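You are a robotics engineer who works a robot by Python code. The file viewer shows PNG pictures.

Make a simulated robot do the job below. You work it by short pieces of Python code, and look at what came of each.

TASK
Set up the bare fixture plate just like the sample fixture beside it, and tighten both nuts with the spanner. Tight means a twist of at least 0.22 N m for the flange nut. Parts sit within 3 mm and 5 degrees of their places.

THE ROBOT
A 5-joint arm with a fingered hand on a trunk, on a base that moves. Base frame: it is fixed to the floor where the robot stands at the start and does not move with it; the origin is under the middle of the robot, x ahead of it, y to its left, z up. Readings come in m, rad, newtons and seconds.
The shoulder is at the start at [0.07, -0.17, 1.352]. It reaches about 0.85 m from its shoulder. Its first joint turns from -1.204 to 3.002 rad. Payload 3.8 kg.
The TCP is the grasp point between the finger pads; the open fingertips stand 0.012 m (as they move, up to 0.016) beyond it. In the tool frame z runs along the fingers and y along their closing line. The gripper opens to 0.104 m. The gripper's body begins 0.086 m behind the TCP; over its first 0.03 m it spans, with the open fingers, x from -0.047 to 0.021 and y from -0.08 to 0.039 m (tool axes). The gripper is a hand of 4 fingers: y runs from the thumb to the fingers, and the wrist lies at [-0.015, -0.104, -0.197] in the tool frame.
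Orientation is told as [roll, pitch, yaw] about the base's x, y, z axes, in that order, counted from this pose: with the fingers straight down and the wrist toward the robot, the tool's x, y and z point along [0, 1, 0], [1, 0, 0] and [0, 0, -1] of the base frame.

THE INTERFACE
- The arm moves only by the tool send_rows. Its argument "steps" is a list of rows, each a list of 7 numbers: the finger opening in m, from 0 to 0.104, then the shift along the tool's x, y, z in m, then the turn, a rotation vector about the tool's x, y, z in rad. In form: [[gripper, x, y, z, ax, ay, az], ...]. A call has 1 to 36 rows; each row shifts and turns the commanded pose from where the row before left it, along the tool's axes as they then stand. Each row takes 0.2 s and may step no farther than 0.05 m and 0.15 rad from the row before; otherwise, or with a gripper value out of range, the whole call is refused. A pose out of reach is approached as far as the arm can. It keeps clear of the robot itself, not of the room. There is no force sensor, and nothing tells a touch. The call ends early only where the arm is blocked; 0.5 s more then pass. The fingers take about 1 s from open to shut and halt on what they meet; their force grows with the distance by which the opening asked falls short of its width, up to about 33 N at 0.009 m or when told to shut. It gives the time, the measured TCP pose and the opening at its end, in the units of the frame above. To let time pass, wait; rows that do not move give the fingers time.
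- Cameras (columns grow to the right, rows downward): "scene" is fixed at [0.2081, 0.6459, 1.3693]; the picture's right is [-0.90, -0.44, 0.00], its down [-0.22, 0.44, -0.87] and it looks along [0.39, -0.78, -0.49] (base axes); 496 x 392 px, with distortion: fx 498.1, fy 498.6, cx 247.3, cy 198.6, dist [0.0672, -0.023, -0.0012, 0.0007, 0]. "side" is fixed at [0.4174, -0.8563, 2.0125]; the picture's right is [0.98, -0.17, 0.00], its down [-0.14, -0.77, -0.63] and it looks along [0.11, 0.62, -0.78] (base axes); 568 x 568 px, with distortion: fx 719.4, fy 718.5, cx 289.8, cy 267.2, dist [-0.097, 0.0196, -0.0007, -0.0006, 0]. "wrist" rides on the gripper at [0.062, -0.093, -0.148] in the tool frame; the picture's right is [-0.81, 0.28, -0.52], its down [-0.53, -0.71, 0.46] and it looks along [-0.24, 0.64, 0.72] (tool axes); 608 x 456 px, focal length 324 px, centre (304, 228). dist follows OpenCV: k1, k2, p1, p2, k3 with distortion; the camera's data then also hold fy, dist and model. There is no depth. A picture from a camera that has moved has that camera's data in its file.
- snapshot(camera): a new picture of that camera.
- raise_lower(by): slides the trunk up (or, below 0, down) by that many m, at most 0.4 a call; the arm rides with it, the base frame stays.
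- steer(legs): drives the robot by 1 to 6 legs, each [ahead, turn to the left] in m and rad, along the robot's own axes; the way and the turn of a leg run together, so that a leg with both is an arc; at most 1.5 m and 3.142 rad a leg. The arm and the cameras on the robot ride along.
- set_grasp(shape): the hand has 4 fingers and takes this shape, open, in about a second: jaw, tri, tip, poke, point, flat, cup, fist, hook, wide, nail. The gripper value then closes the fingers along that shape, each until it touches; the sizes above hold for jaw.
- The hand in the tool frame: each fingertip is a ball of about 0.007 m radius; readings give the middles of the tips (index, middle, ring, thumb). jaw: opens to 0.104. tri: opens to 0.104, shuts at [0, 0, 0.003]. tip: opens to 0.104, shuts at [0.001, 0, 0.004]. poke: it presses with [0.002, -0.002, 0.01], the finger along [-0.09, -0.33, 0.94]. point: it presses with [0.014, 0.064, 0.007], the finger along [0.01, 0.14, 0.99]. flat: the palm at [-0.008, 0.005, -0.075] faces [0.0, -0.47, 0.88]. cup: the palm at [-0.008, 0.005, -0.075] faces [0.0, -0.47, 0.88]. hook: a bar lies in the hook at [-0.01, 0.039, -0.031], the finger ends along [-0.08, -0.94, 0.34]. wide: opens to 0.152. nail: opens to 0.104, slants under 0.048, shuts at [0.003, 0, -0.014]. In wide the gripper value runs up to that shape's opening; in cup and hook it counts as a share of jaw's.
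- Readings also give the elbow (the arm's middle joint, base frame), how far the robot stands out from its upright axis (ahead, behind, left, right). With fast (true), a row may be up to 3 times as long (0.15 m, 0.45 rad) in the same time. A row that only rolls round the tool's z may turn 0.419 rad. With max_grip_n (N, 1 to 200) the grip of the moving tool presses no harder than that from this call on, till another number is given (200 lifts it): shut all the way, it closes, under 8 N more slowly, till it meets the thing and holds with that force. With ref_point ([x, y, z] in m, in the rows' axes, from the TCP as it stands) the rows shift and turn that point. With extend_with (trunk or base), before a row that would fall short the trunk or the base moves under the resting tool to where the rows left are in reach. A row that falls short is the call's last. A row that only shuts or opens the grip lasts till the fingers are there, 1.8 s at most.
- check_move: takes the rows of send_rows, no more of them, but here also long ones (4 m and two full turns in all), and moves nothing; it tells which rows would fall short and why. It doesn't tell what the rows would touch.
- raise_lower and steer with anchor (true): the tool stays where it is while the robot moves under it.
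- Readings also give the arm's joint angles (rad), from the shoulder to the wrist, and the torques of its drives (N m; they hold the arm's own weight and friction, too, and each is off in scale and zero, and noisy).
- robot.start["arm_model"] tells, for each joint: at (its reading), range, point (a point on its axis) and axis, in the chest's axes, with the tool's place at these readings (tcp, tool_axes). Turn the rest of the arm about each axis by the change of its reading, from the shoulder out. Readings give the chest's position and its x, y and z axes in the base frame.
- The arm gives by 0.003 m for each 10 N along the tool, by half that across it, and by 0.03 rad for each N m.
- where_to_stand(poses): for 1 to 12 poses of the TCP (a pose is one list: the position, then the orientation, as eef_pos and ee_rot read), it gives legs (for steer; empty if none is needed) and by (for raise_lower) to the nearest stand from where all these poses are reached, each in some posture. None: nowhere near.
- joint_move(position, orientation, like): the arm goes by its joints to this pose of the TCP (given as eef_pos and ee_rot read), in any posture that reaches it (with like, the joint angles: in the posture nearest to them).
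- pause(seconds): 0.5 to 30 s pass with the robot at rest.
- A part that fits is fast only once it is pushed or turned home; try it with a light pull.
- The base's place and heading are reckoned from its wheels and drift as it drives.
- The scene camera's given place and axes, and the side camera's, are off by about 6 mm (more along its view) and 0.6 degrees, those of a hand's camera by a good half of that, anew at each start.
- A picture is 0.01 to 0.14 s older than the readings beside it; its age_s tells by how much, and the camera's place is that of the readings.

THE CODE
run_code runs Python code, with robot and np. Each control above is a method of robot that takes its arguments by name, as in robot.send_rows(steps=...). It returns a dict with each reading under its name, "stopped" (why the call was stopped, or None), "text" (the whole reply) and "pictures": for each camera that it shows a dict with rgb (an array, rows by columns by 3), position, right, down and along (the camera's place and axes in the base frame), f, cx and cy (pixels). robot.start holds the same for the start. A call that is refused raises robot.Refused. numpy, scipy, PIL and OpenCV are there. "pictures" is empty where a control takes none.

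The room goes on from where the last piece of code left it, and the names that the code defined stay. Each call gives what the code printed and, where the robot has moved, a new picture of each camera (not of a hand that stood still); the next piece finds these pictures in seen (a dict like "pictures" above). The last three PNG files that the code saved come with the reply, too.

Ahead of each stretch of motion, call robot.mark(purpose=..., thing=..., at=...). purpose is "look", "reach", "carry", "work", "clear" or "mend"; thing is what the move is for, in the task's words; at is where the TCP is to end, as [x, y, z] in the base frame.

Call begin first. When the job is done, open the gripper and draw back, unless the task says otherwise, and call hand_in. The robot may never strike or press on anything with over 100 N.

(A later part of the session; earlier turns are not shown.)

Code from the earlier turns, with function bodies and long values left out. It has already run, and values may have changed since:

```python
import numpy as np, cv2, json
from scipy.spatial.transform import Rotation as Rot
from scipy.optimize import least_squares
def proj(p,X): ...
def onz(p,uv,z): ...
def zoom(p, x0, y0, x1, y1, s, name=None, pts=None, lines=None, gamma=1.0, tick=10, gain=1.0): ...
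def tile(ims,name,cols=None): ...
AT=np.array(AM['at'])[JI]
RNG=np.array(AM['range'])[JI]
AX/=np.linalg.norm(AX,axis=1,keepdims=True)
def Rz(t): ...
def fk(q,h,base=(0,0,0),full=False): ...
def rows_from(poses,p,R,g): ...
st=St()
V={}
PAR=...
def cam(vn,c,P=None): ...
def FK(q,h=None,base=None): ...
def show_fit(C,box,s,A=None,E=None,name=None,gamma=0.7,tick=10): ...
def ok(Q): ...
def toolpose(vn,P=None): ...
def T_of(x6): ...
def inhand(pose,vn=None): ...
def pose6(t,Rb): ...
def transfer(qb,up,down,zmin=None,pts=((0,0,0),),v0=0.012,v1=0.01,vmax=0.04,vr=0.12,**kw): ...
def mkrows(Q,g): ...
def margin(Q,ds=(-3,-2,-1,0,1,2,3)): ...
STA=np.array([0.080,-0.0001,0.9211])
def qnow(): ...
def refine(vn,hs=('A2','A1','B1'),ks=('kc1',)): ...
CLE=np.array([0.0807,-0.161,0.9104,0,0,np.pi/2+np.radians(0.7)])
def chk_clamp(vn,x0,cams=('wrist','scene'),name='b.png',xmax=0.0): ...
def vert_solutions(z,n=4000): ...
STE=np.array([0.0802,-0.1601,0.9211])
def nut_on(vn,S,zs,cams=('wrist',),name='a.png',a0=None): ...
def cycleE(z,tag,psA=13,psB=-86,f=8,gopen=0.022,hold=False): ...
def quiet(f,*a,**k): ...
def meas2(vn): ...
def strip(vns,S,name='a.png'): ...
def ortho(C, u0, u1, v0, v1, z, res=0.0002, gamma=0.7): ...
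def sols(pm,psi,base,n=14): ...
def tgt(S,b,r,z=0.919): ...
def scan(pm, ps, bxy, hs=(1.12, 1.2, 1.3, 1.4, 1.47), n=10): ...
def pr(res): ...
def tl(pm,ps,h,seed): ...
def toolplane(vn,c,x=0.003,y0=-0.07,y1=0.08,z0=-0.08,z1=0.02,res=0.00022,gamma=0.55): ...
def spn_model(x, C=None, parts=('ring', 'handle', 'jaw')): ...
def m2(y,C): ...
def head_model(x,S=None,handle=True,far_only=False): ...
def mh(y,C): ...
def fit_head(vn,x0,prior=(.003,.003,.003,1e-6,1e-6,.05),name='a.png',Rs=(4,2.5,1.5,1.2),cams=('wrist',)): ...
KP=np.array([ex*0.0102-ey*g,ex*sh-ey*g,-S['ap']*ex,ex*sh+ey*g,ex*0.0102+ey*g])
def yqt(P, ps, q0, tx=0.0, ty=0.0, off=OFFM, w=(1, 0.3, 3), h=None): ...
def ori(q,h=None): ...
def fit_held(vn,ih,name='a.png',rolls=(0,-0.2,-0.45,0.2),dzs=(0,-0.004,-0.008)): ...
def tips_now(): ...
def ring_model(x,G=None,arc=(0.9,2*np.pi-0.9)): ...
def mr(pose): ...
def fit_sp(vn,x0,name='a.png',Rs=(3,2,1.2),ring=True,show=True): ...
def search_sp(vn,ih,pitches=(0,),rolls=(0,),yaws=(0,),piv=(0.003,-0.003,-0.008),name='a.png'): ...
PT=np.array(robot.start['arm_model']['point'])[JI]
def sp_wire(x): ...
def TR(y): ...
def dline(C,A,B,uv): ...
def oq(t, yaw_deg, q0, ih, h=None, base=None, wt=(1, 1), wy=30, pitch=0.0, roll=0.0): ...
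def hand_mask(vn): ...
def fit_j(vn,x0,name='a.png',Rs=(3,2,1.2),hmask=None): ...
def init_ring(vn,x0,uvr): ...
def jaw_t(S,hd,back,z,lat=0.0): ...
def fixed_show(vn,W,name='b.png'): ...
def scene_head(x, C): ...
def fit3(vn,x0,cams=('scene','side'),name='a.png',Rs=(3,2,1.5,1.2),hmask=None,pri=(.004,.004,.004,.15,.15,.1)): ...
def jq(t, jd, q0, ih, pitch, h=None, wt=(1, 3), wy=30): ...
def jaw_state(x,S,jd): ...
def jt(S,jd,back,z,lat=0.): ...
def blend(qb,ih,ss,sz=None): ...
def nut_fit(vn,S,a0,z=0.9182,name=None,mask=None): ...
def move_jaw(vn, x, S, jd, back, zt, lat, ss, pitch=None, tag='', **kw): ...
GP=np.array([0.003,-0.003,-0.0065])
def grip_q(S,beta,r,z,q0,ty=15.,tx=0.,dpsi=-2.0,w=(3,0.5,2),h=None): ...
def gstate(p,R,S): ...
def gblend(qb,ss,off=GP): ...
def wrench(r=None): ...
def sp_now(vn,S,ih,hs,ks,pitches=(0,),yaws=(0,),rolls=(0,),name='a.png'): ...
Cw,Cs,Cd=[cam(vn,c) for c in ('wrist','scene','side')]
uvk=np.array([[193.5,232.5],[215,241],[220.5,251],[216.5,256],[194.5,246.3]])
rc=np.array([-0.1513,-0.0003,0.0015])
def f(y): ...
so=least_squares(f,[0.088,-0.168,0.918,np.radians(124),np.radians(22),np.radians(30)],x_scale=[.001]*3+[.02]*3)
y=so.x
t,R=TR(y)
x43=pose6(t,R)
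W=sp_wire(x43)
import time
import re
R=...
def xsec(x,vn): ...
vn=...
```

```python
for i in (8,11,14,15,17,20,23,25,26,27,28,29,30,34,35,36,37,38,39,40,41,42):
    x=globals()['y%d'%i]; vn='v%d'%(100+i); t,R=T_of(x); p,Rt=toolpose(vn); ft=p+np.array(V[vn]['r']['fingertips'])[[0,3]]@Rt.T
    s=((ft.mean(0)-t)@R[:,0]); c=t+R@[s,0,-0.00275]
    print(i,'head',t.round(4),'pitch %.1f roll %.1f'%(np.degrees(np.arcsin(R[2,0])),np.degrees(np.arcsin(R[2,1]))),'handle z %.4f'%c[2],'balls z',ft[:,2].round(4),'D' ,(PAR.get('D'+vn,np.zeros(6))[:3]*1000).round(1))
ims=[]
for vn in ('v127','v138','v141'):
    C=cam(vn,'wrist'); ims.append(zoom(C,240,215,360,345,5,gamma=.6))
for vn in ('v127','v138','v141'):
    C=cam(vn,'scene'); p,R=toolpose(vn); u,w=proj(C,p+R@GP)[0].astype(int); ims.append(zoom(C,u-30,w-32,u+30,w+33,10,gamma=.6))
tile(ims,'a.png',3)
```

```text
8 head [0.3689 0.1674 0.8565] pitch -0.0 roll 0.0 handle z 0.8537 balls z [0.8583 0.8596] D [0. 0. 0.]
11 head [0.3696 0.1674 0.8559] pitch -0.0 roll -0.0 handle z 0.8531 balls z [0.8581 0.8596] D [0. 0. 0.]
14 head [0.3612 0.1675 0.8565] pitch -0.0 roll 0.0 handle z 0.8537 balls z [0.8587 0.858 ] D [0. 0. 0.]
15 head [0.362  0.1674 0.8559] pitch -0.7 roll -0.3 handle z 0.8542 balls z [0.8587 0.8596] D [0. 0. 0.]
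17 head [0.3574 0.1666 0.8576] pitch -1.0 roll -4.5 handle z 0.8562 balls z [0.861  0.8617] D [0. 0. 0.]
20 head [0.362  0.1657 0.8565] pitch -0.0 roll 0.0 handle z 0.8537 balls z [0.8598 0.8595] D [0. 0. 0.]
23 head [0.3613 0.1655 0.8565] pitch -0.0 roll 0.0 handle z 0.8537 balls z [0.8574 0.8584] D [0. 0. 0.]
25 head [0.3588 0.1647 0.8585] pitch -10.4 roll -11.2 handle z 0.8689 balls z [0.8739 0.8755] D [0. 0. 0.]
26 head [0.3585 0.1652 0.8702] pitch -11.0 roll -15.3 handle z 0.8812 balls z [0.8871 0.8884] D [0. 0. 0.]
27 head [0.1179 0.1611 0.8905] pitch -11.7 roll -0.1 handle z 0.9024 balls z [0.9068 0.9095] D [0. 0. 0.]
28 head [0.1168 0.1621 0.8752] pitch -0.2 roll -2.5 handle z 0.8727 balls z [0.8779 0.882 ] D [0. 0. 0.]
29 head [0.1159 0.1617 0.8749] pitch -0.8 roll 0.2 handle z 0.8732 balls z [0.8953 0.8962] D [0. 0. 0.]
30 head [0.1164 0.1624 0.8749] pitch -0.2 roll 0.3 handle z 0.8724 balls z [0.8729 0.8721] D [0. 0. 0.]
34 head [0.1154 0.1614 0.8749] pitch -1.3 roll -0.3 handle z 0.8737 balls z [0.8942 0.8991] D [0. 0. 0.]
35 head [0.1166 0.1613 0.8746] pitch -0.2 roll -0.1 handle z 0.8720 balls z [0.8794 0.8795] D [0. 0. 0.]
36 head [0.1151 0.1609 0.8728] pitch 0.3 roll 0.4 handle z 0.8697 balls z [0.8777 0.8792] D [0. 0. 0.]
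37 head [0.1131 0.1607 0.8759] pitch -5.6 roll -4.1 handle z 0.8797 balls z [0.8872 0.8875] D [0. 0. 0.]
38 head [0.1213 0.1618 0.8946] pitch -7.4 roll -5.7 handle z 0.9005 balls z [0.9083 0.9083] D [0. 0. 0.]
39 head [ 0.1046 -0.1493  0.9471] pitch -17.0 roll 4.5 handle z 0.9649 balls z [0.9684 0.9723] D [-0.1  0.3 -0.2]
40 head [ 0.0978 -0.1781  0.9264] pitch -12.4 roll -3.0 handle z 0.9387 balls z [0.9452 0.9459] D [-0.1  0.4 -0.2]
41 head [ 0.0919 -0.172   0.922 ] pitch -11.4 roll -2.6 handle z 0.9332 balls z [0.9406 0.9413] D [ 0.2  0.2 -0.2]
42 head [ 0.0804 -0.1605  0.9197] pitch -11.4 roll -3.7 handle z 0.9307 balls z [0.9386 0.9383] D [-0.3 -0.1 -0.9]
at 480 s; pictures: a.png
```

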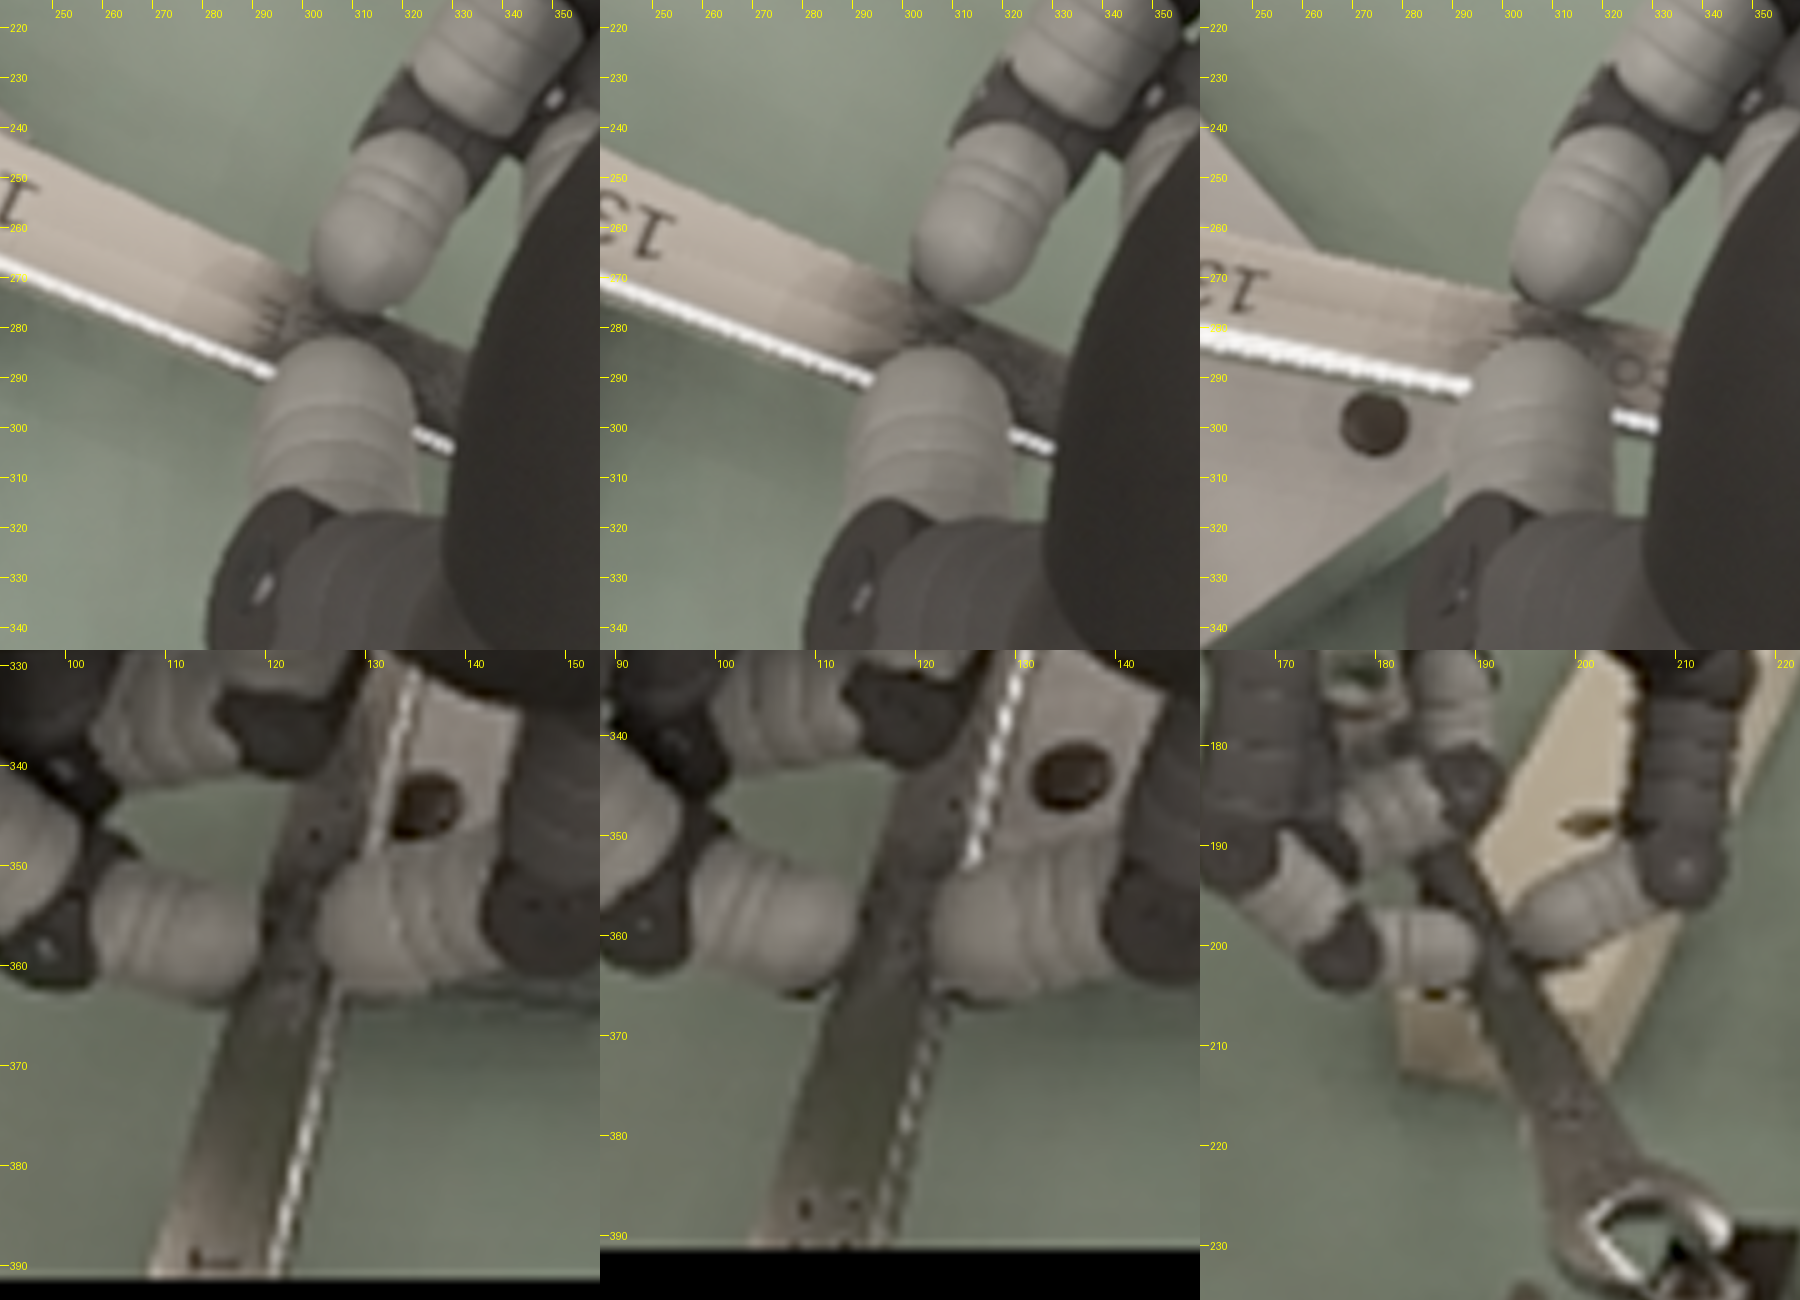

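```python
print(st.r['trunk travel left (down, up)'],st.h,st.q)
t,R=T_of(x43)
def hq(Pm,Rt,q0,h,w=(3,0.5,2),off=GP):
    def f(q): p1,R1=FK(q,h); return np.r_[(p1+R1@off-Pm)*1000,np.array(w)*Rot.from_matrix(Rt.T@R1).as_rotvec()*10]
    return least_squares(f,np.clip(q0,RNG[:,0]+.011,RNG[:,1]-.011),bounds=(RNG[:,0]+.01,RNG[:,1]-.01),xtol=1e-10,ftol=1e-10).x
def rel(q,h,x):
    p1,R1=FK(q,h); t,Rb=T_of(x); M=R1.T@Rb; return np.degrees([np.arcsin(M[1,0]),np.arcsin(-M[2,0]),np.arcsin(-M[2,1])]).round(1)
G=t+R@[-0.068,0,-0.00275]; print(G)
F0=np.diag([1.,-1,-1])
for ip in (0,-10):
  Rt=R@Rot.from_euler('y',ip,degrees=True).as_matrix()@F0
  for h in (1.30,1.35,1.40,1.44,1.48,1.52,1.56,1.6):
    out=[]
    for q0 in ([-0.85,1.15,1.45,0.05,1.55],[-0.3,1.2,1.4,-0.9,1.0],[-0.9,1.8,1.4,0.8,1.6],[0.5,0.6,0.8,-1,0.6]):
        q=hq(G,Rt,np.array(q0),h); p1,R1=FK(q,h); e=np.linalg.norm(p1+R1@GP-G)
        s=(tuple(q.round(1)),)
        if e<1e-3 and s not in [o[0] for o in out]: out.append((s,q.round(2),rel(q,h,x43),round(fk(q,h,st.base,True)[2][2][2],3)))
    for o in out: print(ip,h,o[1],'in-hand yaw,pitch,roll',o[2],'elbow',o[3])
```

```text
[-0.89, 0.05] 1.4387 [-0.8688  1.1589  1.4327  0.1129  1.5708]
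[ 0.125  -0.2163  0.8898]
0 1.3 [-1.14  1.63  1.15  0.87  2.21] in-hand yaw,pitch,roll [ -0.1 -14.4   3.3] elbow 1.282
0 1.3 [-0.6   1.06  2.06 -1.45  0.24] in-hand yaw,pitch,roll [-1.4 79.2 -1. ] elbow 1.148
0 1.35 [-1.14  1.6   1.33  0.47  1.98] in-hand yaw,pitch,roll [ 1.5  0.6 10.5] elbow 1.327
0 1.35 [-0.53  0.92  1.91 -1.33  0.17] in-hand yaw,pitch,roll [-1.4 73.4 -0.8] elbow 1.158
0 1.4 [-0.45  0.8   1.75 -1.2   0.11] in-hand yaw,pitch,roll [-1.5 68.5 -0.8] elbow 1.175
0 1.44 [-0.39  0.72  1.6  -1.1   0.06] in-hand yaw,pitch,roll [-1.6 65.  -0.7] elbow 1.193
0 1.48 [-0.31  0.65  1.43 -0.99  0.02] in-hand yaw,pitch,roll [-1.6 62.  -0.8] elbow 1.214
0 1.52 [-0.23  0.59  1.23 -0.86 -0.02] in-hand yaw,pitch,roll [-1.7 59.2 -0.8] elbow 1.238
0 1.56 [-0.12  0.53  0.99 -0.71 -0.07] in-hand yaw,pitch,roll [-1.8 56.7 -0.8] elbow 1.266
0 1.6 [ 0.04  0.48  0.63 -0.51 -0.13] in-hand yaw,pitch,roll [-1.9 54.2 -0.9] elbow 1.3
-10 1.3 [-1.14  1.63  1.15  0.87  2.21] in-hand yaw,pitch,roll [ -0.2 -14.5   3.3] elbow 1.282
-10 1.3 [-0.6   1.06  2.06 -1.45  0.24] in-hand yaw,pitch,roll [-1.5 79.2 -1.1] elbow 1.147
-10 1.35 [-1.14  1.6   1.33  0.47  1.97] in-hand yaw,pitch,roll [ 2.1  0.9 10.5] elbow 1.327
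-10 1.35 [-0.52  0.92  1.91 -1.33  0.17] in-hand yaw,pitch,roll [-1.5 73.3 -0.9] elbow 1.157
-10 1.4 [-0.45  0.8   1.75 -1.21  0.11] in-hand yaw,pitch,roll [-1.6 68.4 -0.9] elbow 1.175
-10 1.44 [-0.38  0.72  1.6  -1.1   0.06] in-hand yaw,pitch,roll [-1.7 64.9 -0.9] elbow 1.193
-10 1.48 [-0.31  0.65  1.43 -0.99  0.02] in-hand yaw,pitch,roll [-1.9 61.8 -0.9] elbow 1.214
-10 1.52 [-0.23  0.59  1.23 -0.87 -0.02] in-hand yaw,pitch,roll [-2.  59.1 -1. ] elbow 1.238
-10 1.56 [-0.12  0.53  0.99 -0.72 -0.06] in-hand yaw,pitch,roll [-2.1 56.5 -1. ] elbow 1.266
-10 1.6 [ 0.05  0.48  0.63 -0.51 -0.13] in-hand yaw,pitch,roll [-2.3 54.  -1.1] elbow 1.3
at 480 s; pictures: none, as the robot has not moved
```

```python
def mkih(r=0.068,pitch=-12,roll=0,yaw=-2,c=(0.003,-0.0027,-0.0085)):
    Rb=Rot.from_euler('z',yaw,degrees=True).as_matrix()@Rot.from_euler('y',pitch,degrees=True).as_matrix()@Rot.from_euler('x',-roll,degrees=True).as_matrix()@F0
    return np.array(c)+Rb@[r,0,0.00275],Rb
i_=mkih(); print((i_[0]*1000).round(1),np.degrees([i_[1][1,0],np.arcsin(-i_[1][2,0]),-i_[1][2,1]]).round(1))
seeds=[[-0.85,1.15,1.45,0.05,1.55],[-0.84,2.07,1.47,0.75,1.67],[-0.3,1.2,1.4,-0.9,1.0],[0.2,1.0,1.2,-1.2,0.6]]
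def scan(S,jd,ih,hs,pitch=-5):
    for h in hs:
        out=[]
        for q0 in seeds:
            try: q=jq(jt(S,jd,0,0.9187),jd,np.array(q0),ih,pitch,h=h,wt=(1,3))
            except AssertionError: continue
            p,Rr=FK(q,h); Rj=Rr@ih[1]@Rz(np.radians(15)); e=[(np.degrees(np.arctan2(Rj[1,0],Rj[0,0]))-jd+180)%360-180,np.degrees(np.arcsin(Rj[2,0])),np.degrees(np.arcsin(Rj[2,1]))]
            if max(abs(e[0]),abs(e[1]-pitch)/2,abs(e[2]))<12 and not any(np.abs(q-o[0]).max()<.05 for o in out): out.append((q,e))
        for q,e in out: print('   h',h,q.round(2),'yaw,pitch,roll',np.round(e,1),'elbow %.3f'%fk(q,h,st.base,True)[2][2][2])
for nm,S,jds in (('E',STE,(199.4,169.4,139.4,109.4,79.4)),('A',STA,(199.4,169.4,139.4))):
    for jd in jds:
        print(nm,jd,'beta',jd-195); scan(S,jd,i_,(1.1,1.15,1.2,1.25,1.3,1.35,1.4,1.44,1.48))
```

```text
[70.  -5.   2.9] [ -2. -12.  -0.]
E 199.4 beta 4.400000000000006
   h 1.25 [-1.07  1.84  1.13  1.14  1.44] yaw,pitch,roll [ 0.2 11.8 -1.6] elbow 1.268
   h 1.3 [-1.05  1.76  1.24  0.9   1.27] yaw,pitch,roll [ 0.   1.2 -0.6] elbow 1.307
   h 1.35 [-1.    1.64  1.36  0.65  1.05] yaw,pitch,roll [  0.  -11.3   0.5] elbow 1.338
   h 1.4 [-0.9   1.42  1.46  0.44  0.73] yaw,pitch,roll [  0.2 -26.2   1.1] elbow 1.345
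E 169.4 beta -25.599999999999994
   h 1.3 [-1.01  1.59  1.2   0.86  1.7 ] yaw,pitch,roll [ 0.2 15.7 -0.7] elbow 1.278
   h 1.35 [-0.99  1.52  1.31  0.6   1.52] yaw,pitch,roll [ 0.   4.  -0.3] elbow 1.316
   h 1.4 [-0.93  1.39  1.43  0.31  1.26] yaw,pitch,roll [-0.  -9.6  0. ] elbow 1.339
   h 1.44 [-0.83  1.21  1.47  0.14  0.97] yaw,pitch,roll [ -0.1 -20.4  -0.4] elbow 1.337
   h 1.48 [-0.72  1.02  1.43  0.09  0.7 ] yaw,pitch,roll [ -0.2 -28.4  -0.7] elbow 1.326
E 139.4 beta -55.599999999999994
   h 1.4 [-0.94  1.27  1.38  0.29  1.75] yaw,pitch,roll [-0.1  9.3  0.7] elbow 1.316
   h 1.44 [-0.87  1.16  1.47  0.02  1.51] yaw,pitch,roll [-0.  -3.1  0.2] elbow 1.331
   h 1.48 [-0.75  1.    1.46 -0.11  1.24] yaw,pitch,roll [ -0.1 -11.7  -0.8] elbow 1.325
   h 1.48 [-0.77  1.03  1.61 -0.41  1.18] yaw,pitch,roll [  0.7 -20.    5.1] elbow 1.333
E 109.4 beta -85.6
   h 1.44 [-1.01  1.22  1.73 -0.5   2.05] yaw,pitch,roll [-0.2 -2.   7.5] elbow 1.353
   h 1.44 [-0.77  1.03  1.96 -1.19  1.5 ] yaw,pitch,roll [  1.5 -28.4   6.4] elbow 1.295
   h 1.48 [-0.81  0.95  1.57 -0.4   1.75] yaw,pitch,roll [-0.1 -0.3  3.5] elbow 1.323
   h 1.48 [-0.77  0.95  1.73 -0.79  1.58] yaw,pitch,roll [  0.5 -15.    5.5] elbow 1.318
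E 79.4 beta -115.6
   h 1.4 [-0.78  0.99  2.12 -1.53  1.99] yaw,pitch,roll [ -0.3 -18.9  -1.9] elbow 1.247
   h 1.4 [-0.68  0.92  2.12 -1.67  1.8 ] yaw,pitch,roll [ -0.2 -25.5  -0.8] elbow 1.221
   h 1.44 [-0.91  1.    1.89 -0.92  2.29] yaw,pitch,roll [-0.3  2.   5.3] elbow 1.305
   h 1.44 [-0.95  1.03  1.85 -0.76  2.39] yaw,pitch,roll [-0.9  7.6  8.1] elbow 1.314
   h 1.44 [-0.74  0.89  1.98 -1.35  1.94] yaw,pitch,roll [  0.2 -15.1   1.7] elbow 1.262
   h 1.44 [-0.61  0.82  1.98 -1.58  1.71] yaw,pitch,roll [  0.6 -24.8   3.1] elbow 1.233
   h 1.48 [-0.74  0.82  1.8  -1.04  1.99] yaw,pitch,roll [ 0.  -5.4  4.9] elbow 1.288
   h 1.48 [-0.68  0.79  1.83 -1.2   1.87] yaw,pitch,roll [  0.3 -11.9   4.6] elbow 1.276
   h 1.48 [-0.5   0.72  1.82 -1.56  1.56] yaw,pitch,roll [  1.8 -27.5   7.8] elbow 1.241
A 199.4 beta 4.400000000000006
   h 1.1 [-0.77  2.14  1.31  1.13  1.87] yaw,pitch,roll [ 0.3 15.2 -1.8] elbow 1.210
   h 1.15 [-0.81  2.1   1.38  0.95  1.76] yaw,pitch,roll [ 0.2  9.  -1.3] elbow 1.248
   h 1.2 [-0.83  2.05  1.48  0.73  1.62] yaw,pitch,roll [ 0.   0.9 -0.6] elbow 1.285
   h 1.25 [-0.83  1.97  1.62  0.45  1.44] yaw,pitch,roll [  0.  -10.3   0.5] elbow 1.318
A 169.4 beta -25.599999999999994
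   h 1.25 [-0.87  1.84  1.56  0.47  1.94] yaw,pitch,roll [ 0.1 11.7 -0.8] elbow 1.285
   h 1.3 [-0.88  1.79  1.73  0.08  1.72] yaw,pitch,roll [ 0.  -4.3 -0. ] elbow 1.325
A 139.4 beta -55.599999999999994
   h 1.35 [-0.67  1.21  2.02 -0.69  1.4 ] yaw,pitch,roll [ -0.7 -14.9  -7.3] elbow 1.237
   h 1.4 [-0.48  0.86  1.96 -0.84  0.92] yaw,pitch,roll [ -0.7 -23.3  -3.9] elbow 1.191
   h 1.4 [-0.46  0.84  1.97 -0.91  0.86] yaw,pitch,roll [ -0.5 -25.2  -2.4] elbow 1.184
   h 1.4 [-0.4   0.79  2.   -1.04  0.76] yaw,pitch,roll [  0.2 -28.5   1. ] elbow 1.169
   h 1.44 [-0.41  0.73  1.84 -0.81  0.77] yaw,pitch,roll [ -0.3 -23.6  -1.7] elbow 1.196
   h 1.48 [-0.36  0.64  1.68 -0.69  0.69] yaw,pitch,roll [ -0.2 -22.2  -1.2] elbow 1.214
at 480 s; pictures: none, as the robot has not moved
```

```python
ims=[]
for vn in ('v143','v142','v140'):
    C=cam(vn,'wrist'); W=np.array([[u,v,z] for u in (0.098,0.104) for v in (-0.14,) for z in (0.930,0.92,0.91,0.90)]); uv=proj(C,W); u,w=uv.mean(0).astype(int)
    ims.append(show_fit(C,(u-25,w-35,u+25,w+35),12,W,gamma=.6,tick=5))
tile(ims,'a.png')
```

```text
at 480 s; pictures: a.png
```

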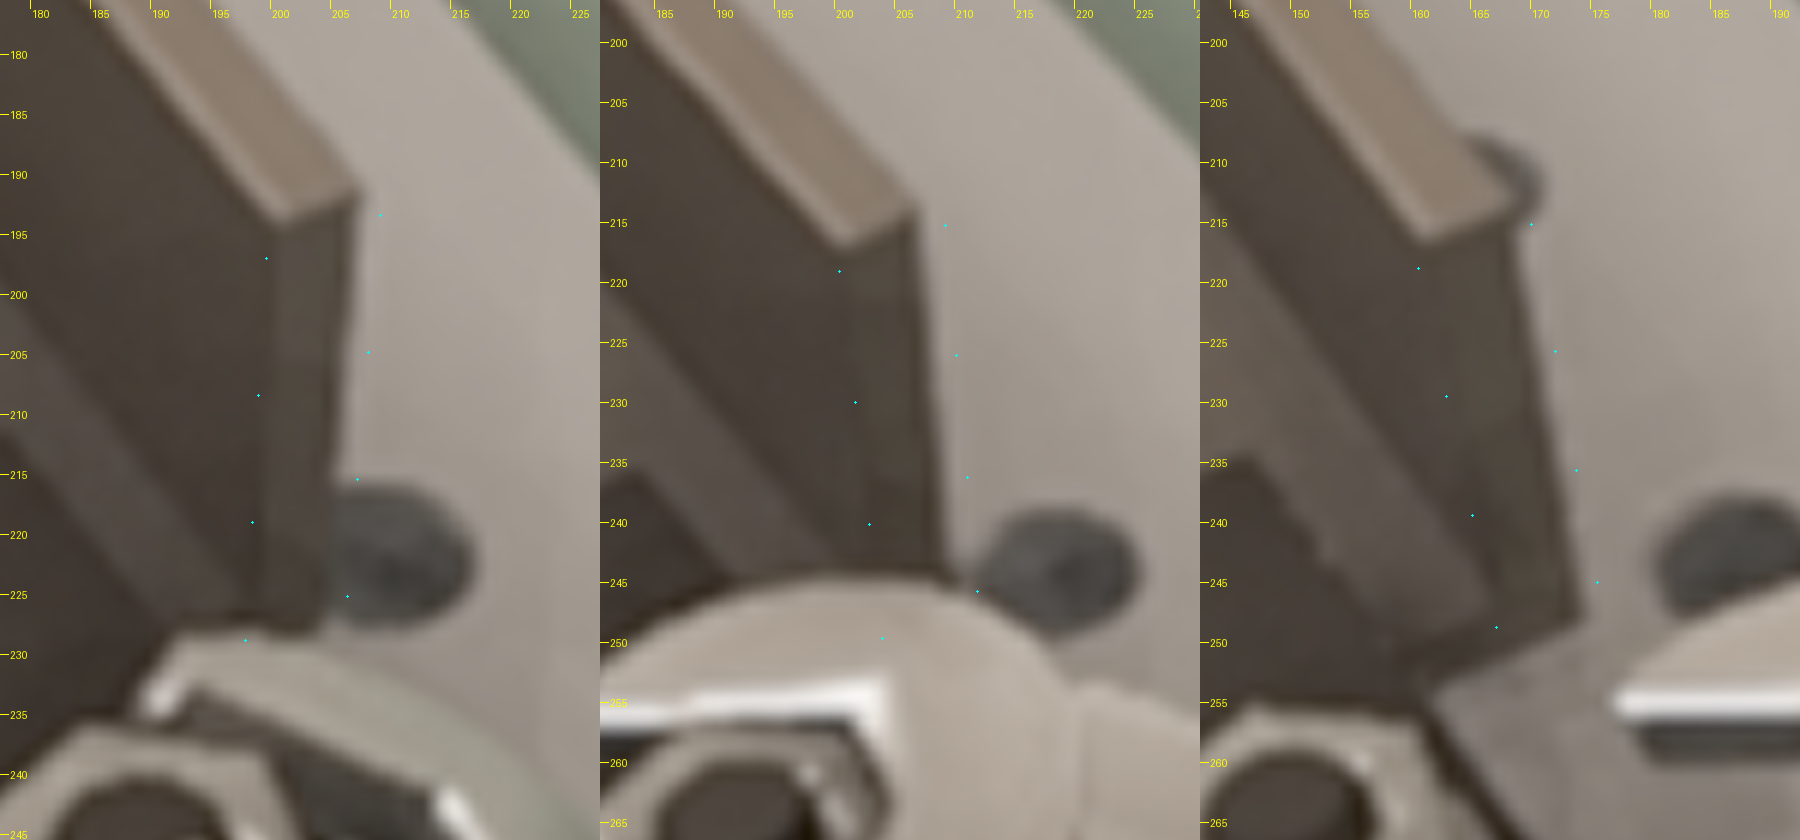

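```python
for nm,obs in (('inner',{'v143':(200.6,194.6),'v142':(200.9,217.3),'v140':(161.3,216.8)}),('outer',{'v143':(207.6,191.8),'v142':(206.9,214),'v140':(168.6,213.5)})):
    so=least_squares(lambda X:np.concatenate([proj(cam(v,'wrist'),X)[0]-o for v,o in obs.items()]),[0.1,-0.14,0.93],x_scale=.001); print(nm,so.x,so.fun.round(1),[onz(cam(v,'wrist'),[o],0.930)[0].round(4) for v,o in obs.items()])
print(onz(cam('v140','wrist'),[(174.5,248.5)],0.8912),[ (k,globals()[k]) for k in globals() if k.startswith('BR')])
```

```text
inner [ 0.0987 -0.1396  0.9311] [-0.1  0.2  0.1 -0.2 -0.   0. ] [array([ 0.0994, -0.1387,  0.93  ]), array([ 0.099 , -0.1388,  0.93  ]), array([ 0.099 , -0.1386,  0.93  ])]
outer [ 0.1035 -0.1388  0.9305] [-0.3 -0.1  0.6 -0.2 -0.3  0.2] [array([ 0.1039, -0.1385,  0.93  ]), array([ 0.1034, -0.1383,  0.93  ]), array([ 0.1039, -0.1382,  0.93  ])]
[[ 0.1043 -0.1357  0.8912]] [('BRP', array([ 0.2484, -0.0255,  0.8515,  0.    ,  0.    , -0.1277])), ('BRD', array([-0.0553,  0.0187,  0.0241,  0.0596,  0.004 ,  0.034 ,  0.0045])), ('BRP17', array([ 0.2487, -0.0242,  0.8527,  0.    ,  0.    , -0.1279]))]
at 480 s; pictures: none, as the robot has not moved
```

```python
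HC=np.array([0.003,-0.002,-0.010])
def hq(Pm,Rt,q0,h,w=(3,0.5,2),off=HC,lo=-1.125):
    def f(q): p1,R1=FK(q,h); return np.r_[(p1+R1@off-Pm)*1000,np.array(w)*Rot.from_matrix(Rt.T@R1).as_rotvec()*10]
    L=RNG[:,0]+.01; L[0]=lo
    return least_squares(f,np.clip(q0,L+.001,RNG[:,1]-.011),bounds=(L,RNG[:,1]-.01),xtol=1e-10,ftol=1e-10).x
# refine the spanner's pose with edges, ring held on the bench
t,R=T_of(x43); G=t+R@[-0.062,0,-0.00275]; nrm=R[:,2]
Rt=R@Rot.from_euler('y',-12,degrees=True).as_matrix()@Rot.from_euler('x',-5,degrees=True).as_matrix()@F0
for h in (1.28,1.29,1.30,1.31,1.32,1.33):
    for up in (0,0.03):
        q=hq(G+nrm*up,Rt,np.array([-1.1,1.6,1.2,0.8,2.1]),h); print(h,up,q.round(3),rel(q,h,x43),ori(q,h)[:2])
```

```text
1.28 0 [-1.066  1.557  1.114  0.999  2.276] [ -0.4 -24.    4.5] ('yaw 42.3 tilt', array([21.8, 45.4]))
1.28 0.03 [-1.031  1.572  1.039  1.101  2.33 ] [ -0.2 -26.4   4.3] ('yaw 42.5 tilt', array([21.6, 47.8]))
1.29 0 [-1.088  1.574  1.142  0.936  2.248] [ -0.6 -20.8   4.7] ('yaw 42.1 tilt', array([22. , 42.2]))
1.29 0.03 [-1.053  1.587  1.064  1.044  2.302] [ -0.4 -23.5   4.5] ('yaw 42.3 tilt', array([21.9, 44.9]))
1.3 0 [-1.11   1.592  1.17   0.869  2.222] [ -0.8 -17.6   4.8] ('yaw 41.9 tilt', array([22.2, 38.9]))
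1.3 0.03 [-1.076  1.602  1.089  0.985  2.276] [ -0.6 -20.5   4.7] ('yaw 42.1 tilt', array([22.1, 41.9]))
1.31 0 [-1.125  1.601  1.2    0.799  2.193] [ -1.  -14.6   5.4] ('yaw 41.5 tilt', array([22. , 35.8]))
1.31 0.03 [-1.097  1.618  1.116  0.923  2.25 ] [ -0.8 -17.5   4.8] ('yaw 41.9 tilt', array([22.2, 38.8]))
1.32 0 [-1.125  1.593  1.232  0.726  2.156] [ -1.1 -12.    6.9] ('yaw 40.7 tilt', array([20.8, 33.1]))
1.32 0.03 [-1.119  1.635  1.144  0.857  2.225] [ -0.9 -14.4   4.9] ('yaw 41.7 tilt', array([22.4, 35.7]))
1.33 0 [-1.125  1.584  1.266  0.647  2.114] [-1.1 -9.2  8.5] ('yaw 40.2 tilt', array([19.5, 30.2]))
1.33 0.03 [-1.125  1.633  1.174  0.788  2.194] [ -1.1 -11.8   6. ] ('yaw 41.1 tilt', array([21.6, 33. ]))
at 480 s; pictures: none, as the robot has not moved
```

```python
print(st.r['fingertips'])
qh=hq(G+nrm*0.035,Rt,np.array([-1.1,1.6,1.2,0.8,2.1]),1.31); print(qh,FK(qh,1.31)[0]+FK(qh,1.31)[1]@HC)
Q=transfer(qh,0,0,v0=0.015,v1=0.02,vmax=0.045)
for q in Q: p,Rr=FK(q); print(q.round(2),(p+Rr@HC).round(3),'idx',(p+Rr@[0.003,0.035,-0.007]).round(3))
print(ok(Q)); margin(Q)
```

```text
[[0.0051, 0.0033, -0.014], [-0.0095, -0.0038, -0.0494], [-0.0252, -0.0067, -0.0578], [0.0035, -0.0082, -0.0148]]
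[-1.0921  1.6205  1.1025  0.9411  2.2586] [ 0.142  -0.211   0.9205]
[-0.89  1.19  1.42  0.17  1.62] [ 0.119 -0.213  0.931] idx [ 0.15  -0.192  0.928]
[-0.93  1.27  1.38  0.29  1.73] [ 0.123 -0.213  0.948] idx [ 0.153 -0.192  0.943]
[-0.96  1.34  1.33  0.42  1.83] [ 0.127 -0.213  0.965] idx [ 0.156 -0.191  0.959]
[-0.99  1.41  1.28  0.54  1.94] [ 0.131 -0.213  0.984] idx [ 0.159 -0.19   0.975]
[-1.03  1.48  1.23  0.66  2.04] [ 0.135 -0.213  1.003] idx [ 0.162 -0.189  0.992]
[-1.05  1.54  1.18  0.79  2.14] [ 0.138 -0.212  1.023] idx [ 0.163 -0.189  1.01 ]
[-1.08  1.6   1.12  0.9   2.22] [ 0.141 -0.211  1.041] idx [ 0.165 -0.188  1.026]
[-1.09  1.62  1.1   0.94  2.26] [ 0.142 -0.211  1.049] idx [ 0.165 -0.187  1.032]
would fall short: row 4, 7 (row 4: the arm can't take that pose from this posture; short by 0.017 m and 0.087 rad; no clear posture reaches the last pose from here; with extend_with the robot looks for a place from which the rows are in reach)
margin  -3:NO -2:NO -1:NO 0:NO 1:NO 2:NO 3:NO
at 480 s; pictures: scene, wrist, side
```

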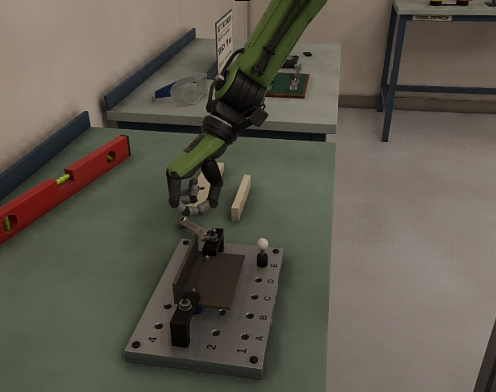

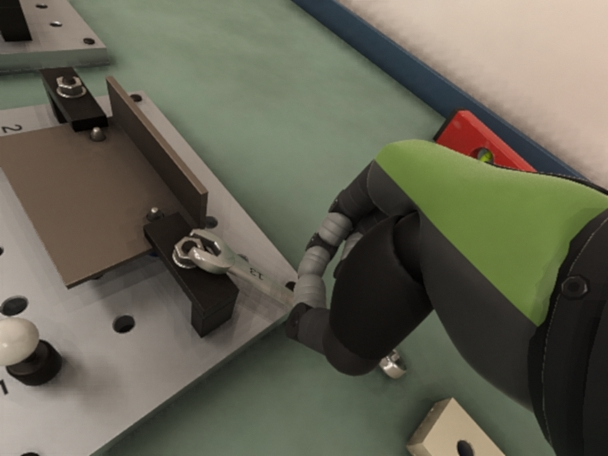

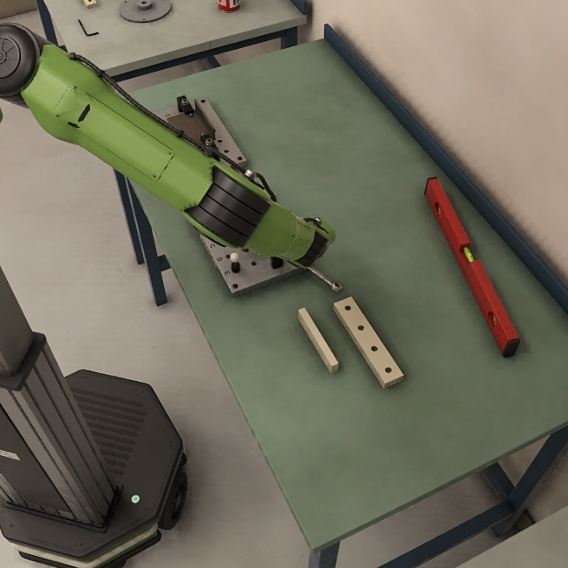

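```python
print(robot.start['arm_model'] if len(str(robot.start['arm_model']))<2500 else list(robot.start['arm_model']))
def probe(qb,n=24):
    Q=np.array([st.q+(np.array(qb)-st.q)*s for s in np.linspace(0,1,n+1)[1:]]); c=robot.check_move(steps=mkrows(Q,st.g))['text'].split('\n')[0]
    m=re.search(r'row (\d+)',c)
    return 'ok' if c.startswith('every') else ('fails at',Q[int(m.group(1))-1].round(2),c[:230])
for qb in ([-1.09,1.62,1.1,0.94,2.26],[-0.9,1.62,1.1,0.94,2.26],[-1.09,1.62,1.1,0.94,1.6],[-1.09,1.2,1.4,0.3,1.6],[-1.0,1.62,1.1,0.94,2.26],[-1.05,1.76,1.24,0.9,1.27],[-0.84,2.07,1.47,0.75,1.67]):
    print(qb,probe(qb))
```

```text
{'at': [-0.92502, 2.05809, 0.0, 1.40953, 0.0, 0.16127, 2.05809], 'range': [[-1.15192, 2.96706], [-0.40143, 2.56563], [0.0, 0.0], [0.03491, 2.51327], [0.0, 0.0], [-2.00713, 2.00713], [-3.00197, 3.00197]], 'point': [[0.0699, -0.1, 0.0001], [0.0699, -0.1692, 0.0001], [0.108, -0.2592, 0.0288], [0.2147, -0.4692, 0.0722], [0.2821, -0.5079, 0.0169], [0.4082, -0.5353, -0.1264], [0.4413, -0.5353, -0.1703]], 'axis': [[0.0, -1.0, 0.0003], [-0.6019, 0.0002, 0.7986], [0.0, 0.0, 0.0], [0.7057, 0.4683, 0.5317], [0.0, 0.0, 0.0], [0.7057, 0.4683, 0.5317], [0.6018, -0.0002, -0.7986]], 'slides': [False, False, False, False, False, False, False], 'tcp': [0.5127, -0.5203, -0.3236], 'tool_axes': [[0.0, 1.0, -0.0002], [1.0, 0.0, 0.0], [0.0, -0.0002, -1.0]]}
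[-1.09, 1.62, 1.1, 0.94, 2.26] ('fails at', array([-0.95,  1.33,  1.31,  0.42,  1.83]), "would fall short: row 9 (row 9: the arm can't take that pose from this posture; short by 0.004 m and 0.035 rad; no clear posture reaches the last pose from here; with extend_with the robot looks for a place from which the rows are")
[-0.9, 1.62, 1.1, 0.94, 2.26] ('fails at', array([-0.88,  1.35,  1.29,  0.46,  1.86]), "would fall short: row 10 (row 10: the arm can't take that pose from this posture; short by 0.007 m and 0.035 rad; no clear posture reaches the last pose from here; it does with the base -0.1 m ahead and 0.0 to the left and the tru")
[-1.09, 1.62, 1.1, 0.94, 1.6] ('fails at', array([-0.95,  1.33,  1.31,  0.42,  1.58]), "would fall short: row 9 (row 9: the arm can't take that pose from this posture; short by 0.004 m and 0.035 rad; no clear posture reaches the last pose from here; it does with the tool turned by [0.244, -0.035, -0.105] rad about th")
[-1.09, 1.2, 1.4, 0.3, 1.6] ok
[-1.0, 1.62, 1.1, 0.94, 2.26] ('fails at', array([-0.92,  1.33,  1.31,  0.42,  1.83]), "would fall short: row 9 (row 9: the arm can't take that pose from this posture; short by 0.005 m and 0.035 rad; no clear posture reaches the last pose from here; it does with the tool turned by [-0.192, -0.052, 0.175] rad about th")
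[-1.05, 1.76, 1.24, 0.9, 1.27] ('fails at', array([-1.02,  1.66,  1.27,  0.77,  1.32]), "would fall short: row 20 (row 20: the arm can't take that pose from this posture; short by 0.005 m and 0.052 rad; no clear posture reaches the last pose from here; with extend_with the robot looks for a place from which the rows a")
[-0.84, 2.07, 1.47, 0.75, 1.67] ok
at 480 s; pictures: scene, wrist, side
```

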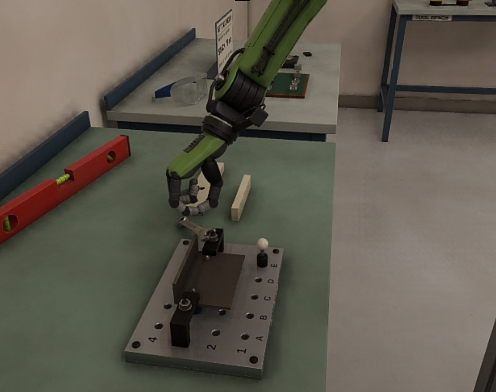

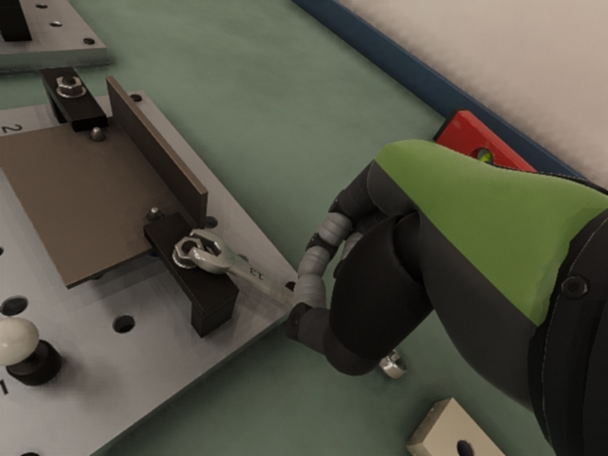

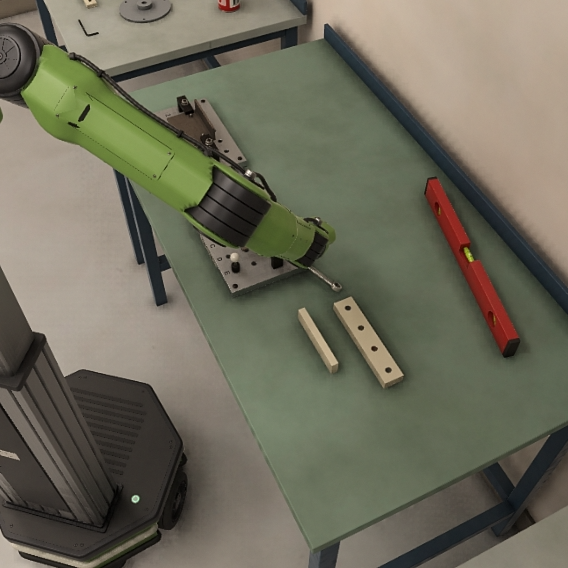

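```python
def J6(q,h=1.4):
    p,R=FK(q,h); J=[]
    for i in range(5):
        d=np.zeros(5); d[i]=1e-5; p1,R1=FK(q+d,h); J.append(np.r_[(p1-p),0.2*Rot.from_matrix(R1@R.T).as_rotvec()]/1e-5)
    J.append([0,0,1,0,0,0]); return np.array(J).T
for qb in ([-1.09,1.62,1.1,0.94,2.26],[-0.9,1.62,1.1,0.94,2.26],[-1.05,1.76,1.24,0.9,1.27],[-0.84,2.07,1.47,0.75,1.67]):
    print(qb)
    for s in np.linspace(0,1,9):
        q=st.q+(np.array(qb)-st.q)*s; J=J6(q); print('  ',q.round(2),'det %.2e'%np.linalg.det(J),'sv5 %.3f'%np.linalg.svd(J[:,:5])[1][-1],'elbow',fk(q,st.h,st.base,True)[2][2].round(3))
print(st.r['elbow'],st.r['stands out'])
```

```text
[-1.09, 1.62, 1.1, 0.94, 2.26]
   [-0.87  1.16  1.43  0.11  1.57] det 6.67e-04 sv5 0.086 elbow [-0.086 -0.403  1.328]
   [-0.9   1.22  1.39  0.22  1.66] det 7.51e-04 sv5 0.088 elbow [-0.074 -0.399  1.342]
   [-0.92  1.27  1.35  0.32  1.74] det 8.24e-04 sv5 0.092 elbow [-0.061 -0.394  1.355]
   [-0.95  1.33  1.31  0.42  1.83] det 8.82e-04 sv5 0.099 elbow [-0.049 -0.387  1.368]
   [-0.98  1.39  1.27  0.53  1.92] det 9.25e-04 sv5 0.107 elbow [-0.037 -0.379  1.38 ]
   [-1.01  1.45  1.22  0.63  2.  ] det 9.51e-04 sv5 0.117 elbow [-0.025 -0.369  1.391]
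   [-1.03  1.5   1.18  0.73  2.09] det 9.61e-04 sv5 0.128 elbow [-0.014 -0.358  1.402]
   [-1.06  1.56  1.14  0.84  2.17] det 9.54e-04 sv5 0.140 elbow [-0.004 -0.346  1.412]
   [-1.09  1.62  1.1   0.94  2.26] det 9.32e-04 sv5 0.153 elbow [ 0.006 -0.333  1.42 ]
[-0.9, 1.62, 1.1, 0.94, 2.26]
   [-0.87  1.16  1.43  0.11  1.57] det 6.67e-04 sv5 0.086 elbow [-0.086 -0.403  1.328]
   [-0.87  1.22  1.39  0.22  1.66] det 7.40e-04 sv5 0.088 elbow [-0.072 -0.398  1.34 ]
   [-0.88  1.27  1.35  0.32  1.74] det 8.00e-04 sv5 0.092 elbow [-0.059 -0.391  1.353]
   [-0.88  1.33  1.31  0.42  1.83] det 8.45e-04 sv5 0.099 elbow [-0.046 -0.383  1.365]
   [-0.88  1.39  1.27  0.53  1.92] det 8.74e-04 sv5 0.107 elbow [-0.033 -0.374  1.377]
   [-0.89  1.45  1.22  0.63  2.  ] det 8.86e-04 sv5 0.117 elbow [-0.022 -0.365  1.389]
   [-0.89  1.5   1.18  0.73  2.09] det 8.79e-04 sv5 0.128 elbow [-0.011 -0.354  1.402]
   [-0.9   1.56  1.14  0.84  2.17] det 8.55e-04 sv5 0.140 elbow [-0.001 -0.343  1.414]
   [-0.9   1.62  1.1   0.94  2.26] det 8.13e-04 sv5 0.153 elbow [ 0.008 -0.331  1.426]
[-1.05, 1.76, 1.24, 0.9, 1.27]
   [-0.87  1.16  1.43  0.11  1.57] det 6.67e-04 sv5 0.086 elbow [-0.086 -0.403  1.328]
   [-0.89  1.23  1.41  0.21  1.53] det 7.51e-04 sv5 0.089 elbow [-0.069 -0.397  1.345]
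   [-0.91  1.31  1.38  0.31  1.5 ] det 8.20e-04 sv5 0.093 elbow [-0.052 -0.388  1.362]
   [-0.94  1.38  1.36  0.41  1.46] det 8.73e-04 sv5 0.100 elbow [-0.037 -0.377  1.378]
   [-0.96  1.46  1.34  0.51  1.42] det 9.09e-04 sv5 0.108 elbow [-0.021 -0.365  1.393]
   [-0.98  1.53  1.31  0.6   1.38] det 9.26e-04 sv5 0.116 elbow [-0.007 -0.35   1.407]
   [-1.    1.61  1.29  0.7   1.35] det 9.26e-04 sv5 0.126 elbow [ 0.006 -0.334  1.421]
   [-1.03  1.68  1.26  0.8   1.31] det 9.08e-04 sv5 0.135 elbow [ 0.018 -0.316  1.434]
   [-1.05  1.76  1.24  0.9   1.27] det 8.75e-04 sv5 0.141 elbow [ 0.028 -0.297  1.445]
[-0.84, 2.07, 1.47, 0.75, 1.67]
   [-0.87  1.16  1.43  0.11  1.57] det 6.67e-04 sv5 0.086 elbow [-0.086 -0.403  1.328]
   [-0.87  1.27  1.44  0.19  1.58] det 7.33e-04 sv5 0.089 elbow [-0.058 -0.39   1.352]
   [-0.86  1.39  1.44  0.27  1.6 ] det 7.77e-04 sv5 0.095 elbow [-0.033 -0.373  1.376]
   [-0.86  1.5   1.45  0.35  1.61] det 7.95e-04 sv5 0.103 elbow [-0.011 -0.354  1.401]
   [-0.85  1.61  1.45  0.43  1.62] det 7.87e-04 sv5 0.112 elbow [ 0.008 -0.331  1.426]
   [-0.85  1.73  1.46  0.51  1.63] det 7.55e-04 sv5 0.119 elbow [ 0.023 -0.306  1.452]
   [-0.85  1.84  1.46  0.59  1.65] det 7.01e-04 sv5 0.122 elbow [ 0.034 -0.279  1.477]
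   [-0.84  1.96  1.47  0.67  1.66] det 6.29e-04 sv5 0.123 elbow [ 0.042 -0.25   1.502]
   [-0.84  2.07  1.47  0.75  1.67] det 5.44e-04 sv5 0.124 elbow [ 0.045 -0.22   1.525]
[0.4577, -0.1855, 1.3286] [0.31, 0.272, 0.309, 0.602]
at 480 s; pictures: none, as the robot has not moved
```

```python
for i,d in ((0,-.25),(0,.4),(1,.6),(1,-.4),(2,-.5),(2,.5),(3,.9),(3,-.9),(4,.8),(4,-.8)):
    qb=st.q.copy(); qb[i]+=d; r=probe(qb); print(i,d,r if r=='ok' else (r[1],r[2][18:130]))
for qb in ([-0.87,1.6,1.1,0.11,1.57],[-0.87,1.16,1.1,0.9,1.57],[-0.87,1.6,1.43,0.9,1.57]):
    r=probe(qb); print(qb,r if r=='ok' else (r[1],r[2][18:130]))
```

```text
0 -0.25 ok
0 0.4 ok
1 0.6 ok
1 -0.4 ok
2 -0.5 (array([-0.87,  1.16,  1.31,  0.11,  1.57]), "row 6, 20 (row 6: the arm can't take that pose from this posture; short by 0.011 m and 0.017 rad; no clear postu")
2 0.5 (array([-0.87,  1.16,  1.66,  0.11,  1.57]), "row 11, 16, 24 (row 11: the arm can't take that pose from this posture; short by 0.011 m and 0.017 rad; no clear")
3 0.9 ok
3 -0.9 ok
4 0.8 ok
4 -0.8 ok
[-0.87, 1.6, 1.1, 0.11, 1.57] (array([-0.87,  1.32,  1.31,  0.11,  1.57]), "row 9 (row 9: the arm can't take that pose from this posture; short by 0.012 m and 0.017 rad; no clear posture r")
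[-0.87, 1.16, 1.1, 0.9, 1.57] ok
[-0.87, 1.6, 1.43, 0.9, 1.57] ok
at 480 s; pictures: scene, wrist, side
```

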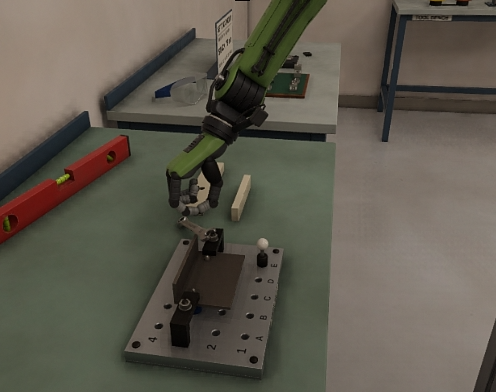

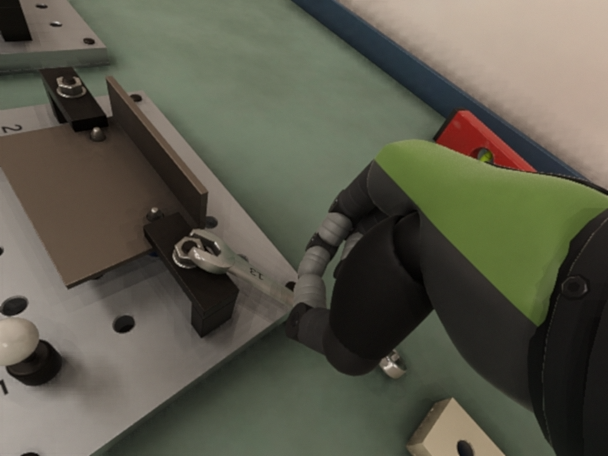

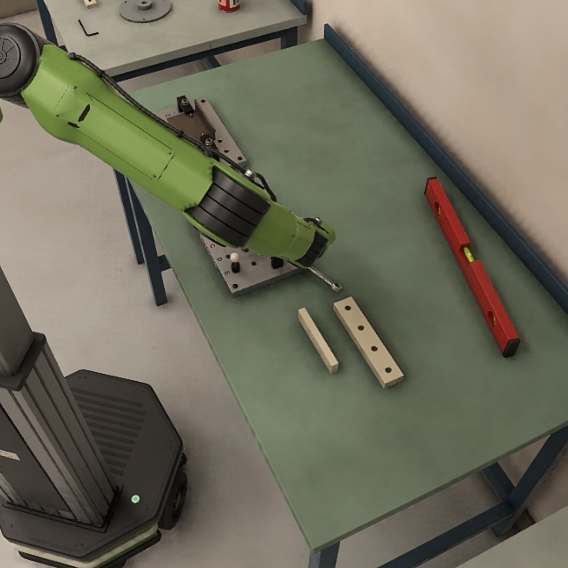

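```python
def rows_d(Q,D,g): return rows_from([fk(q,st.h+d/1000) for q,d in zip(Q,D)],*st.cmd,g)
def okd(Q,D): return robot.check_move(steps=rows_d(Q,D,st.g))['text'].startswith('every')
def fitd(Q,span=7,step=1.0,verbose=True):
    D=[]; d0=0.
    for i in range(len(Q)):
        lo=hi=None; c=None
        for d in sorted(np.arange(-span,span+.1,step),key=abs):
            if okd(Q[:i+1],D+[d0+d]): c=d; break
        assert c is not None,('no offset',i)
        lo=hi=c
        while lo>-span and okd(Q[:i+1],D+[d0+lo-step]): lo-=step
        while hi<span and okd(Q[:i+1],D+[d0+hi+step]): hi+=step
        if verbose: print(i,Q[i].round(2),d0+lo,d0+hi)
        d0+=(lo+hi)/2; D.append(d0)
    return np.array(D)
t0=time.time(); D=fitd(Q); print(D,time.time()-t0)
```

```text
0 [-0.89  1.19  1.42  0.17  1.62] -7.0 4.0
1 [-0.93  1.27  1.38  0.29  1.73] -1.5 5.5
2 [-0.96  1.34  1.33  0.42  1.83] 0.0 7.0
3 [-0.99  1.41  1.28  0.54  1.94] 1.5 8.5
4 [-1.03  1.48  1.23  0.66  2.04] 4.0 12.0
5 [-1.05  1.54  1.18  0.79  2.14] 6.0 14.0
6 [-1.08  1.6   1.12  0.9   2.22] 6.0 15.0
7 [-1.09  1.62  1.1   0.94  2.26] 3.5 16.5
[-1.5  2.   3.5  5.   8.  10.  10.5 10. ] 15.678905963897705
at 480 s; pictures: scene, wrist, side
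```

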